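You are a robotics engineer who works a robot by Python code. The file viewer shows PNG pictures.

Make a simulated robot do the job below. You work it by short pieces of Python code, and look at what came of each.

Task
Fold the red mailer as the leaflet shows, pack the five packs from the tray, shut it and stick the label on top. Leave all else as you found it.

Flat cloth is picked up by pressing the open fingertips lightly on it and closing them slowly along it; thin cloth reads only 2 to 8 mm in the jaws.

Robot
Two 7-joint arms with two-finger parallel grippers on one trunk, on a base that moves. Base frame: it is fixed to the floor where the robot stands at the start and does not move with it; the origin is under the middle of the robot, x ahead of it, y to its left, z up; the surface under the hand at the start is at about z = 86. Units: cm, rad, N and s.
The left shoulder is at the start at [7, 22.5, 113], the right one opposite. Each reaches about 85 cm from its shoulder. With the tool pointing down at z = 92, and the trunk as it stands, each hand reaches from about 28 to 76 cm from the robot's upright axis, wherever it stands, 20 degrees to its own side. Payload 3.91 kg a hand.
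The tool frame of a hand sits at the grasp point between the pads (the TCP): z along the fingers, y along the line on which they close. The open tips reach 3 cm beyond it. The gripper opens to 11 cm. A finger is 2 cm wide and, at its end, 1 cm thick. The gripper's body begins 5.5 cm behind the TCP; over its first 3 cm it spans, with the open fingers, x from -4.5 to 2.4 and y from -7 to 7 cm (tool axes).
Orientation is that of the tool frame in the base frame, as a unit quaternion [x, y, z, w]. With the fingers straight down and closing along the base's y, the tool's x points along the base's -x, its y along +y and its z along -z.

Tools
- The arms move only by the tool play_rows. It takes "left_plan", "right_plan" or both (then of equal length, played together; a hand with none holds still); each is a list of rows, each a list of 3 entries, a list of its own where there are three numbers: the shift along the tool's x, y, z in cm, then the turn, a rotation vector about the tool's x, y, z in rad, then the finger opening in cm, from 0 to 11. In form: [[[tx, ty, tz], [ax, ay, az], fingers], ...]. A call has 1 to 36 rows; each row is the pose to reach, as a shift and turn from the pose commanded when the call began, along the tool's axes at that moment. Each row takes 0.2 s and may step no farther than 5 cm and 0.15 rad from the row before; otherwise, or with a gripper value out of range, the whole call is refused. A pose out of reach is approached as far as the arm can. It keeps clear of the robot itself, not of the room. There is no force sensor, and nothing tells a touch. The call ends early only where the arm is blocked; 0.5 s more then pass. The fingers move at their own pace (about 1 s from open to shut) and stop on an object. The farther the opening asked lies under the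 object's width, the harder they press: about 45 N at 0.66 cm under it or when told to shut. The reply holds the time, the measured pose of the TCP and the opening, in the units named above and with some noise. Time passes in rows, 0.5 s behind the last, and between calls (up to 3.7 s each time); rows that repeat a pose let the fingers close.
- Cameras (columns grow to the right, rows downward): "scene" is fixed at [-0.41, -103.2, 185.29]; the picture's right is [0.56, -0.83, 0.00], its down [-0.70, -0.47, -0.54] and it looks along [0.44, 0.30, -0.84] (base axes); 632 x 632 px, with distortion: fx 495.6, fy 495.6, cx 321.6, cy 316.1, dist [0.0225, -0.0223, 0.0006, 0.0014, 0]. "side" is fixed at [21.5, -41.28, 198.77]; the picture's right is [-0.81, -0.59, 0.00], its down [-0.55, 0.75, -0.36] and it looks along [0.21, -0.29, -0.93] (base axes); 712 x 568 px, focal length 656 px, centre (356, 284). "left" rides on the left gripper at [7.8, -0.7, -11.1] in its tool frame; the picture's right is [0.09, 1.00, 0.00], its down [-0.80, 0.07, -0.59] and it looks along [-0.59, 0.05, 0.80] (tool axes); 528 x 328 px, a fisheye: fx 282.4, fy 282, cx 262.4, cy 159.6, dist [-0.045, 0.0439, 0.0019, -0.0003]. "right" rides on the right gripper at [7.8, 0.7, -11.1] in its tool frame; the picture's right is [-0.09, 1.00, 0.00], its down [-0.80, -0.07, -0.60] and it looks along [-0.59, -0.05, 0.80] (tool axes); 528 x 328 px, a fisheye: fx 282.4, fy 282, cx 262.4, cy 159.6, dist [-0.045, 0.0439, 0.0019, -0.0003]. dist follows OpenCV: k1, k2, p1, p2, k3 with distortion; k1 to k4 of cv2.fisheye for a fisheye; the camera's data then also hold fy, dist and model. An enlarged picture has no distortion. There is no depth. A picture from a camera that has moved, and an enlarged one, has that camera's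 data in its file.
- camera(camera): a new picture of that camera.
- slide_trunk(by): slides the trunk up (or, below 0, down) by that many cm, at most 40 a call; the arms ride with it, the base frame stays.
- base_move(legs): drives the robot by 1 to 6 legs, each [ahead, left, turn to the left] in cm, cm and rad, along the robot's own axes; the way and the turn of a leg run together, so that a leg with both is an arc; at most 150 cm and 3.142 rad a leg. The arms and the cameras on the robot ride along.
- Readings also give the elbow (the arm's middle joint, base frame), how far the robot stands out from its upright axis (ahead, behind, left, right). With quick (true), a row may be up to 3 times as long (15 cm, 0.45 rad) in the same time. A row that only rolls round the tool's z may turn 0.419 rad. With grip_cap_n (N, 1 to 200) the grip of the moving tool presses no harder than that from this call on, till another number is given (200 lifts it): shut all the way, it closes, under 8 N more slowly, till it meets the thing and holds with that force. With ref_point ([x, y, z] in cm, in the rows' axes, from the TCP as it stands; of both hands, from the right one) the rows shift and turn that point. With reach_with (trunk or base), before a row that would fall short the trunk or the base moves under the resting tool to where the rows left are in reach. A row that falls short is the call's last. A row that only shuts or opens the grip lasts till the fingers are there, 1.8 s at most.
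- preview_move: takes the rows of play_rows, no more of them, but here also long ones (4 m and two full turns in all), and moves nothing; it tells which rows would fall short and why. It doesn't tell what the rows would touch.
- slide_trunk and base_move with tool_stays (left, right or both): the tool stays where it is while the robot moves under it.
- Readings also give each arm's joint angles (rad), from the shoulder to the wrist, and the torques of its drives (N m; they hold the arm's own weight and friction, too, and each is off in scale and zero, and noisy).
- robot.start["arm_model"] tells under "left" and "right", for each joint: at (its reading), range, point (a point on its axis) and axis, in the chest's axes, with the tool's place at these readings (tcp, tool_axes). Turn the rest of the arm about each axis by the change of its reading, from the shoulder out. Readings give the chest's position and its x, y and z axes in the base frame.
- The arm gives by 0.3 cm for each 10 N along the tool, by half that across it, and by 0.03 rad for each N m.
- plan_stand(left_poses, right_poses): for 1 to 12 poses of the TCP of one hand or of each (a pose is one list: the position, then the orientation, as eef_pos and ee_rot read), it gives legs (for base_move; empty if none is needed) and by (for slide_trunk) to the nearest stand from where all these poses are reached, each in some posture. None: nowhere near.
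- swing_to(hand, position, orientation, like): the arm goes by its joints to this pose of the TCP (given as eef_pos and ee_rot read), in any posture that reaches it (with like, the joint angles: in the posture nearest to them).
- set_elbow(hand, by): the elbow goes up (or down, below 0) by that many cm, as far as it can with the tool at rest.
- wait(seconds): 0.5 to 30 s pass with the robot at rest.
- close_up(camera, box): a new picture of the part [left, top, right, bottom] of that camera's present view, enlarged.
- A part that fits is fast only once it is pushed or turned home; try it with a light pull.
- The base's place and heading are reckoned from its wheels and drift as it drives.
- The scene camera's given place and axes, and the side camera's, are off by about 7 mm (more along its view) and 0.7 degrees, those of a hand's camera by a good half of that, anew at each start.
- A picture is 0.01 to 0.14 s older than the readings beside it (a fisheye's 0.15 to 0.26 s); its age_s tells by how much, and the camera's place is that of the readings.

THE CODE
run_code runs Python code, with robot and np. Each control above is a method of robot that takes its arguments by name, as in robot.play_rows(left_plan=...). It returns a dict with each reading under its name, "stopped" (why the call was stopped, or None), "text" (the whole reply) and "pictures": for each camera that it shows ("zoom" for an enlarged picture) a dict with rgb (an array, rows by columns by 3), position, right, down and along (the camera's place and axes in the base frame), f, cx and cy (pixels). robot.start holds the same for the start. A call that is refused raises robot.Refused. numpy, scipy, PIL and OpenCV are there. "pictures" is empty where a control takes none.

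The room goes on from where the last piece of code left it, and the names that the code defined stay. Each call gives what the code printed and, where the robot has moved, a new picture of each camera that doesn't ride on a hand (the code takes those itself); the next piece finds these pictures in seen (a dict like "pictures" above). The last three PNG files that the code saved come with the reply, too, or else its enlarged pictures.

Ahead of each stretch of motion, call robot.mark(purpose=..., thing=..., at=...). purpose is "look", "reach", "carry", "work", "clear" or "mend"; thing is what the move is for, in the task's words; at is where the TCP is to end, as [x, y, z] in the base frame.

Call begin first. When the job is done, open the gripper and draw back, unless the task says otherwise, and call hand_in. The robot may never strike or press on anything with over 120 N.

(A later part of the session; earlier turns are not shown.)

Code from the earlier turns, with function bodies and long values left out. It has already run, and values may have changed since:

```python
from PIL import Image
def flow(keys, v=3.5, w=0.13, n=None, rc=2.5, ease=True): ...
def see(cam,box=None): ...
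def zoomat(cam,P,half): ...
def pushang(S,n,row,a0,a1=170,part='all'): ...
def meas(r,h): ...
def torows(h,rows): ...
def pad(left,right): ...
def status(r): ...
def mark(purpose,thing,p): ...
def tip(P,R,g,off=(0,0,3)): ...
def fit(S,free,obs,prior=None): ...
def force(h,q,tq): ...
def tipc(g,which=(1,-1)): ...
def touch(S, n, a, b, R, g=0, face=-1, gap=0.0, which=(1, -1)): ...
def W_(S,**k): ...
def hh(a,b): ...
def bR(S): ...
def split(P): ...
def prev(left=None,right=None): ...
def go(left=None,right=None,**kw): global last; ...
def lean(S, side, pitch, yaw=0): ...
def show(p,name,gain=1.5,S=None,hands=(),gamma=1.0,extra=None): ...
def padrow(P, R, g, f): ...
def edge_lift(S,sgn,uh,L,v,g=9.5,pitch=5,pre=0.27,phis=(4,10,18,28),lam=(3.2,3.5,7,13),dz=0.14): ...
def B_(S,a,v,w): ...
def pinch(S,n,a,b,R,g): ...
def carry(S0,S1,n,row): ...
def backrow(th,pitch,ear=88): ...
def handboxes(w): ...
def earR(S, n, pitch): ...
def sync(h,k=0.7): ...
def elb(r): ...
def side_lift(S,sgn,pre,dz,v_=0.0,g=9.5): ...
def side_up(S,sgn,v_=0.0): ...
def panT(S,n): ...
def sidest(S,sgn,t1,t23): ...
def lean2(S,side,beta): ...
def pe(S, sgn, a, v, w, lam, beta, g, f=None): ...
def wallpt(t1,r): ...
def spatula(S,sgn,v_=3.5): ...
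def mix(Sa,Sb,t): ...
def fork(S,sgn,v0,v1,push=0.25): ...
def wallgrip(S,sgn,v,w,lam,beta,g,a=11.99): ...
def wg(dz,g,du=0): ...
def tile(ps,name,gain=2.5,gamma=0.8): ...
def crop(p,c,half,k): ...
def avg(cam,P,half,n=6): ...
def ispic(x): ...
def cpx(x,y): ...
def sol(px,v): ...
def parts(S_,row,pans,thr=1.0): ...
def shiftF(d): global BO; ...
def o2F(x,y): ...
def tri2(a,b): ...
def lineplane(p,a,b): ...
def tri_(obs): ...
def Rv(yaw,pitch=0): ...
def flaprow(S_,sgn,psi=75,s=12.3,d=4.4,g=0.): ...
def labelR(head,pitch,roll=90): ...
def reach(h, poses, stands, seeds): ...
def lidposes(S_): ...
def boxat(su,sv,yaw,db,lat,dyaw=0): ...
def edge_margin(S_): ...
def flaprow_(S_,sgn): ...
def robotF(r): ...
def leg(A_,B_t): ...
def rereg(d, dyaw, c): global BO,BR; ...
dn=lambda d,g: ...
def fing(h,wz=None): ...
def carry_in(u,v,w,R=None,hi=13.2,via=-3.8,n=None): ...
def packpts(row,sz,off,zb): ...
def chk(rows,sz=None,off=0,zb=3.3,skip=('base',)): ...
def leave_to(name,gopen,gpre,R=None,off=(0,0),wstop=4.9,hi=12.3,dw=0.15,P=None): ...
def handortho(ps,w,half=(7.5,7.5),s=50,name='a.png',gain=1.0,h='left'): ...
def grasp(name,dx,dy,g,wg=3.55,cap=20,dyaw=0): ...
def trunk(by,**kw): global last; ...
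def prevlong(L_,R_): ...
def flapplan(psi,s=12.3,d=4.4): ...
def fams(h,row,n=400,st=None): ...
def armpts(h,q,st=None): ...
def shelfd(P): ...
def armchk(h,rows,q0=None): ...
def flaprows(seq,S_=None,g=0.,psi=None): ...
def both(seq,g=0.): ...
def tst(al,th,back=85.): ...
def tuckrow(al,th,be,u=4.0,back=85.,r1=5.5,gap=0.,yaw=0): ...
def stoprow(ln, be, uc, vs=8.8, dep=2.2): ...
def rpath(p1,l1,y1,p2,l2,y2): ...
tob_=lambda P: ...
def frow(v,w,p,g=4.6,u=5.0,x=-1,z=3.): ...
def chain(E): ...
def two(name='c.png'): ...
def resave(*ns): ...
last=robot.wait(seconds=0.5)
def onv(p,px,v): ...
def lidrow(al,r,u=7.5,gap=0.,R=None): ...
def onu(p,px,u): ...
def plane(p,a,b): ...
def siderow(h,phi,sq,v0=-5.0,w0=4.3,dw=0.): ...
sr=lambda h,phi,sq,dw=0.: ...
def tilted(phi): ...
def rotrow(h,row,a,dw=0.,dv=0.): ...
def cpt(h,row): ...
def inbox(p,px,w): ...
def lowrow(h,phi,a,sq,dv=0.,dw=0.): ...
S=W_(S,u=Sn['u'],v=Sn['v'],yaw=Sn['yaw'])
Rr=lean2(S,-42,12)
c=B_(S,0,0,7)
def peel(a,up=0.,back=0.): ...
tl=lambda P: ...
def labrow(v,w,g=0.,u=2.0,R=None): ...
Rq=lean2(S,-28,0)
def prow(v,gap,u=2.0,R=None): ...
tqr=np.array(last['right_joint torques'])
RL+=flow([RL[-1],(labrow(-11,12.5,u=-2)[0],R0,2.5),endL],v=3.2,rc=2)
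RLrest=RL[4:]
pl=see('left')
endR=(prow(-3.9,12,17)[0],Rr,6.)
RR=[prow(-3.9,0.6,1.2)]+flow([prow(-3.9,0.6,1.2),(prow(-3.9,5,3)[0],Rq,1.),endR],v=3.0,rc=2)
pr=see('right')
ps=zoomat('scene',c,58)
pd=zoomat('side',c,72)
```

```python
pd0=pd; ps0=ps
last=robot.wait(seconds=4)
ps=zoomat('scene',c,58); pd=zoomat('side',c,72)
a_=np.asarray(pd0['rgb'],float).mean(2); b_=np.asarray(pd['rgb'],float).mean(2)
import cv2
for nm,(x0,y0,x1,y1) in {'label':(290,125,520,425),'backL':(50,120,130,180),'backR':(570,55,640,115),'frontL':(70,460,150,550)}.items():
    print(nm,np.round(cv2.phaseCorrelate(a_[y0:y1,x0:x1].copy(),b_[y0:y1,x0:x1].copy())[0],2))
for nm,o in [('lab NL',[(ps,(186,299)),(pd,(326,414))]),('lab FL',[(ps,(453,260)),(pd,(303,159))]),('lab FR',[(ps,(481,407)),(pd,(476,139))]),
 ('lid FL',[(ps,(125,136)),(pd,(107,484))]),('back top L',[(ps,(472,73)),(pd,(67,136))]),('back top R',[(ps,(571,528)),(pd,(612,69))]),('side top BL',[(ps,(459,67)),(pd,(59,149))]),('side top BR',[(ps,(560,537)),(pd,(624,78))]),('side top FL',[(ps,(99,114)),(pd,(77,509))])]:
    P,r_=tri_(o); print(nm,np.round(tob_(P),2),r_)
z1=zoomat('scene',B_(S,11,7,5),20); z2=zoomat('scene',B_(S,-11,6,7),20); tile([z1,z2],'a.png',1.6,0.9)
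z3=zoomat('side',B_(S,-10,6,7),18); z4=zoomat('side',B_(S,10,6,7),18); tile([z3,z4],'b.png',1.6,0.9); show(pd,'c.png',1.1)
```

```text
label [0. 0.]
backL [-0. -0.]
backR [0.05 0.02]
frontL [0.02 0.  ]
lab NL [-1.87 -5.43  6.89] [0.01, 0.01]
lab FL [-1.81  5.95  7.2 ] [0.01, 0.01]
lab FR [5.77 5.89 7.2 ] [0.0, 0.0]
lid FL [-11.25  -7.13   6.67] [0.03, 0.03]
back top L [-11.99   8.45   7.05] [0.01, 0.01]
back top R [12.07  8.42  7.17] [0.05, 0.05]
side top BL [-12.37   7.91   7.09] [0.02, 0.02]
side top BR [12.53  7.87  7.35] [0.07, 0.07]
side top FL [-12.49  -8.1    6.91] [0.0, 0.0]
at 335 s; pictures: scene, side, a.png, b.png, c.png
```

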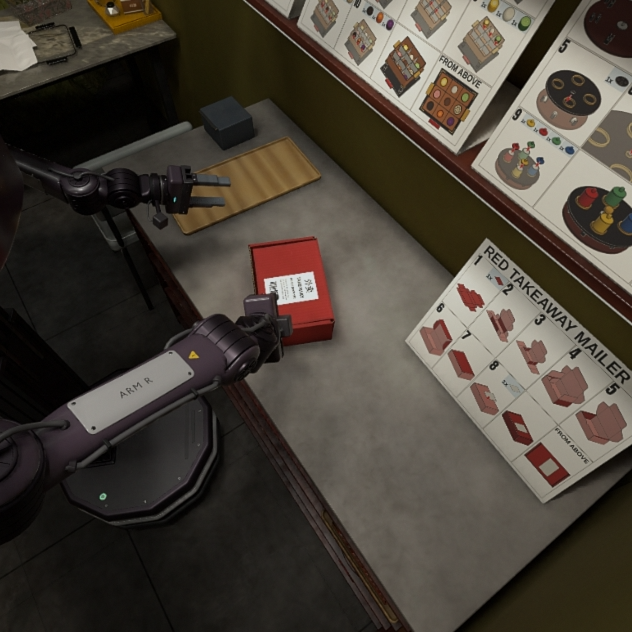

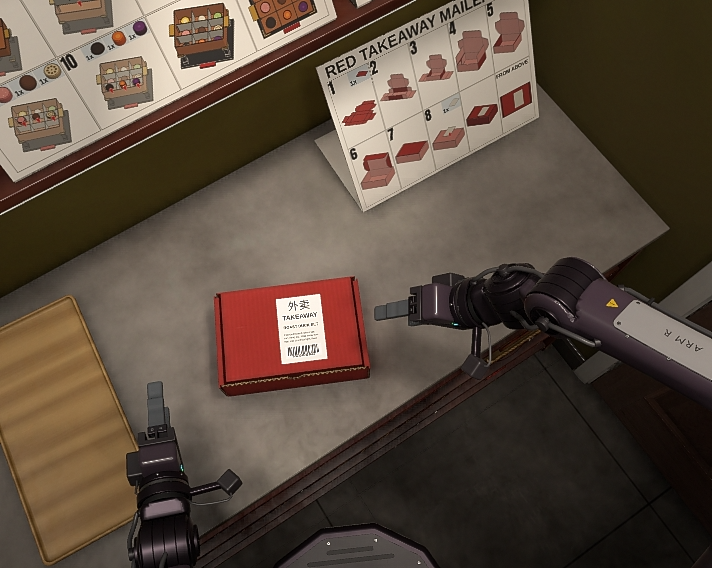

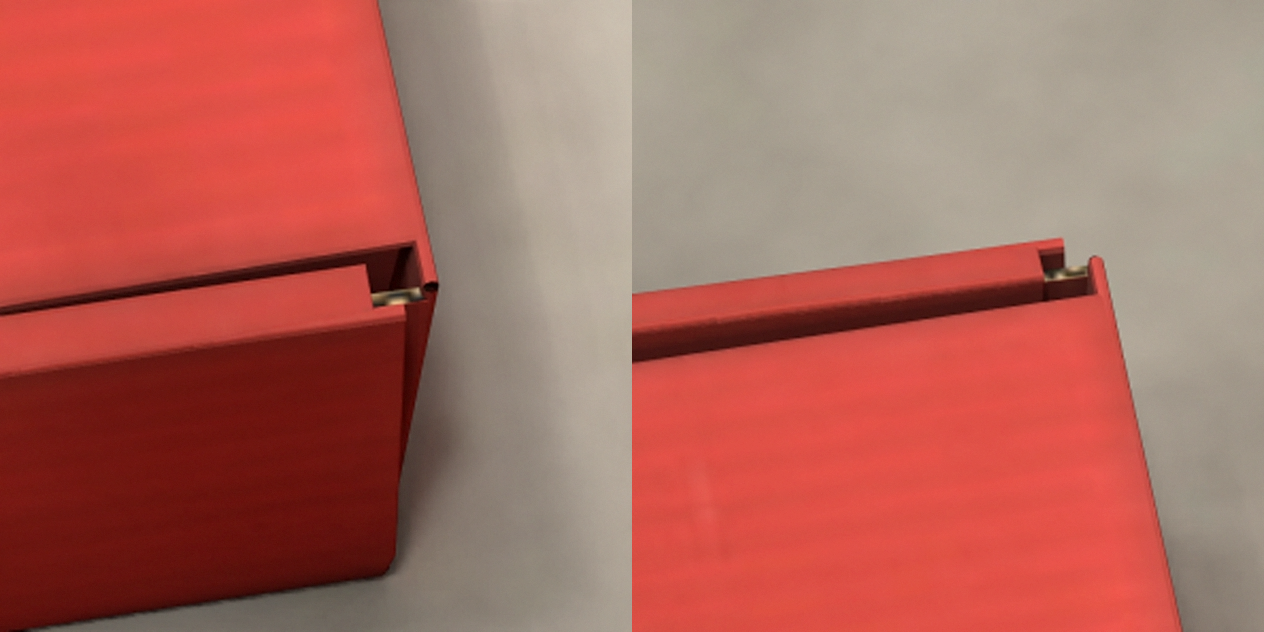

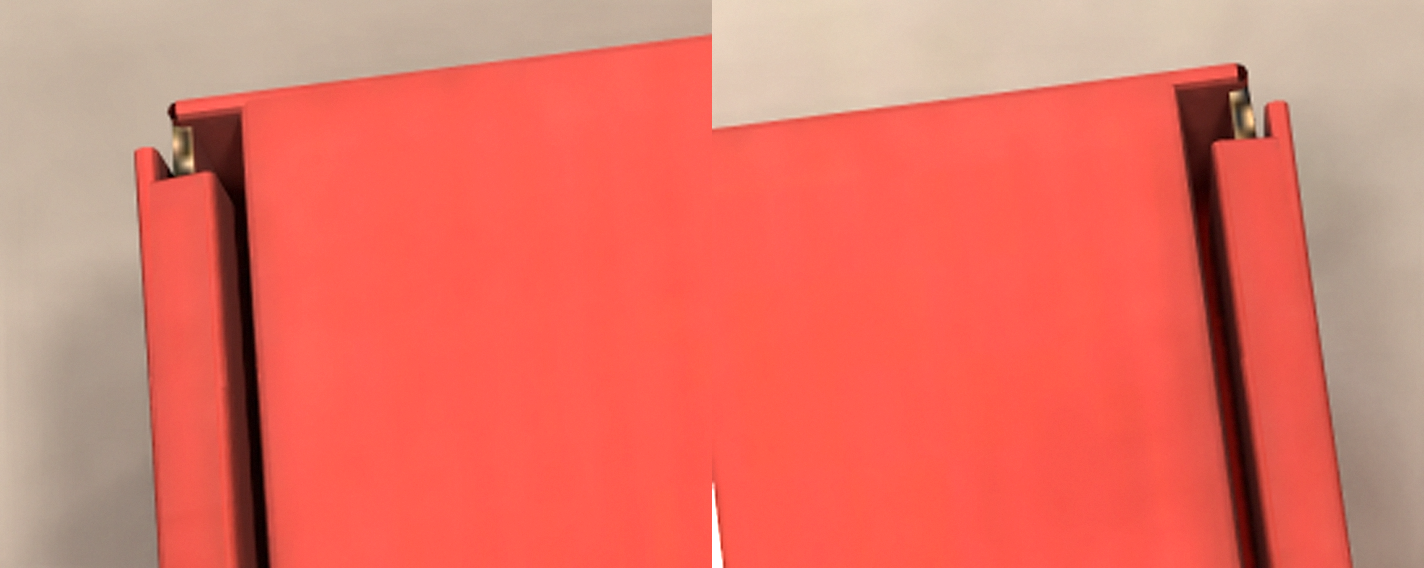

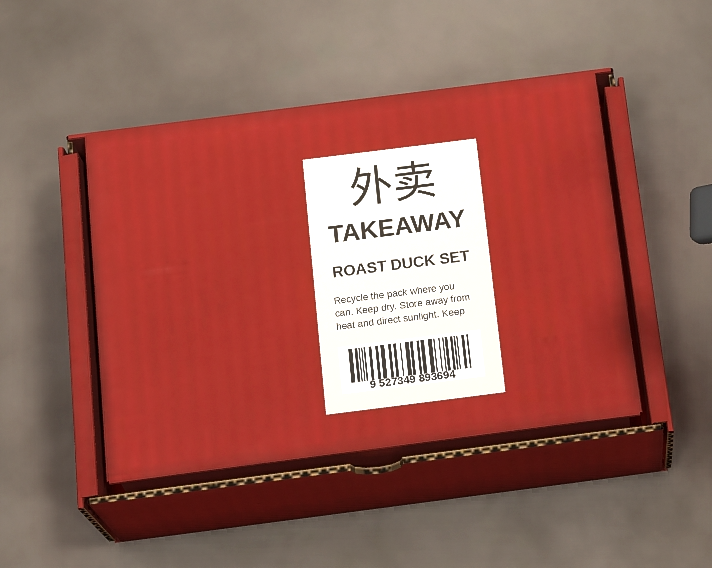

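```python
a0=robot.start['pictures']['scene']['rgb']; a1=see('scene')['rgb']
Image.fromarray(np.hstack([np.clip(a0*1.5,0,255),np.clip(a1*1.5,0,255)]).astype(np.uint8)).save('a.png')
b0=robot.start['pictures']['side']['rgb']; b1=see('side')['rgb']
Image.fromarray(np.hstack([np.clip(b0*1.5,0,255),np.clip(b1*1.5,0,255)]).astype(np.uint8)).save('b.png')
for nm,(x0,y0,x1,y1) in {'dispenser':(225,95,262,150),'tray':(270,130,330,200),'leaflet':(420,260,620,490),'chair':(65,160,120,200)}.items():
    print(nm,np.round(cv2.phaseCorrelate(a0.astype(float).mean(2)[y0:y1,x0:x1].copy(),a1.astype(float).mean(2)[y0:y1,x0:x1].copy())[0],2))
```

```text
dispenser [-0.38  0.49]
tray [-0.1  -0.15]
leaflet [-0.01  0.02]
chair [0.34 0.26]
at 335 s; pictures: a.png, b.png
```

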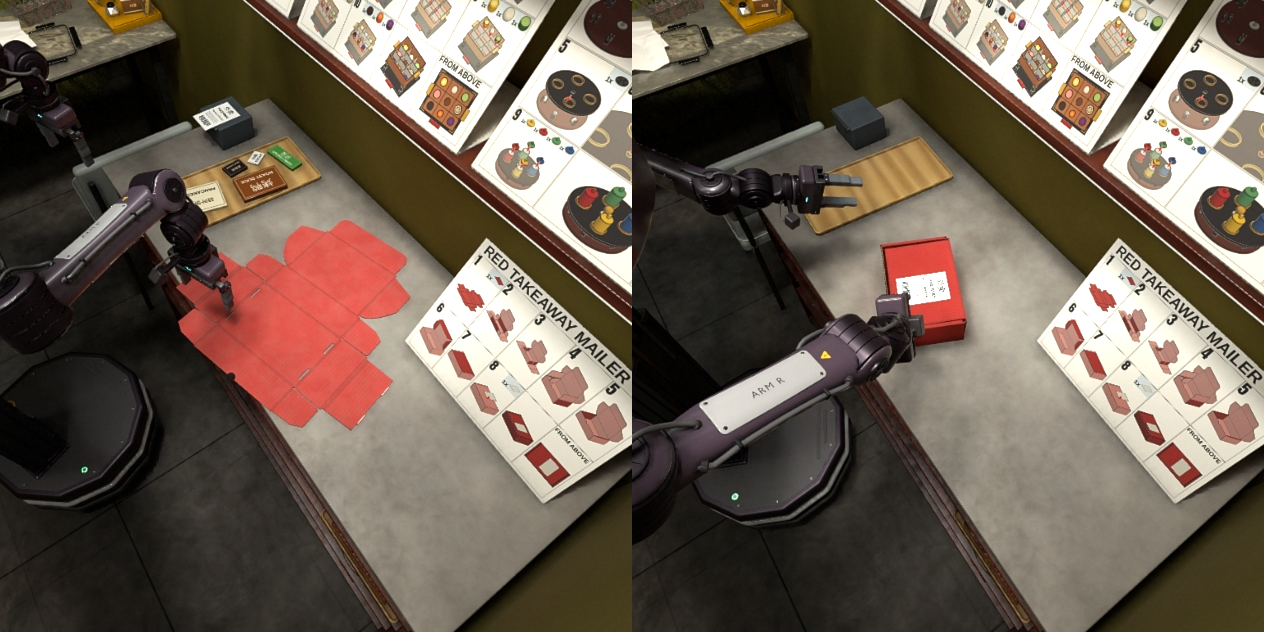

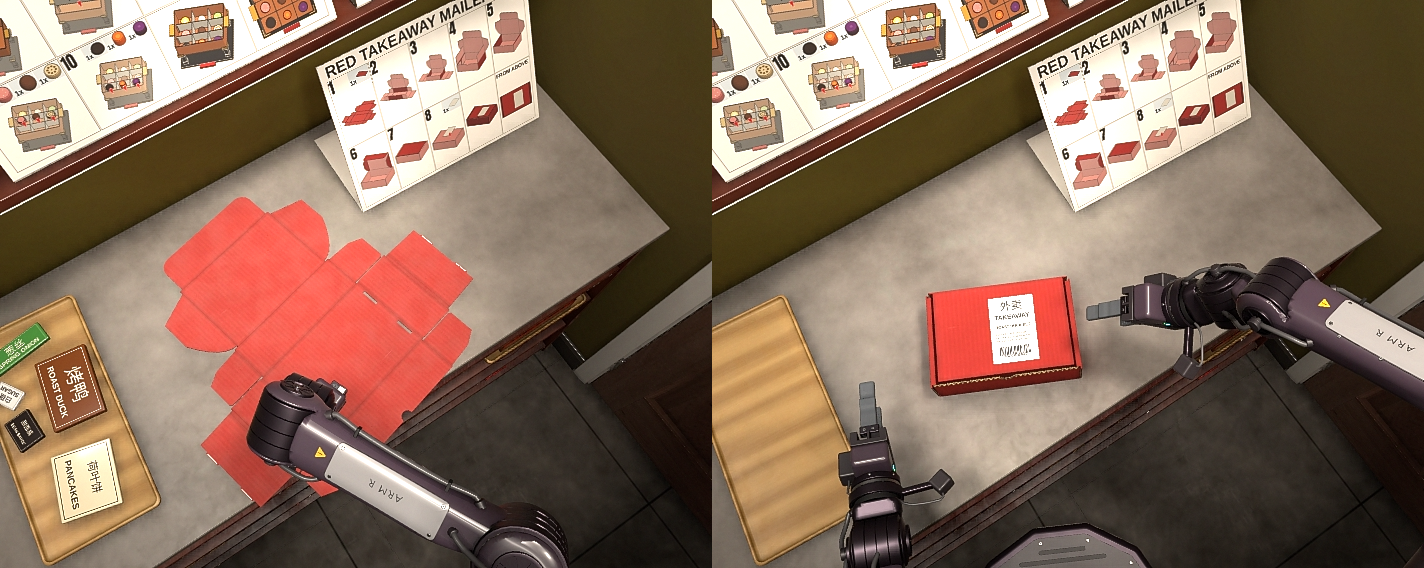

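Request:
hand_in()

```text
Handed in.
```

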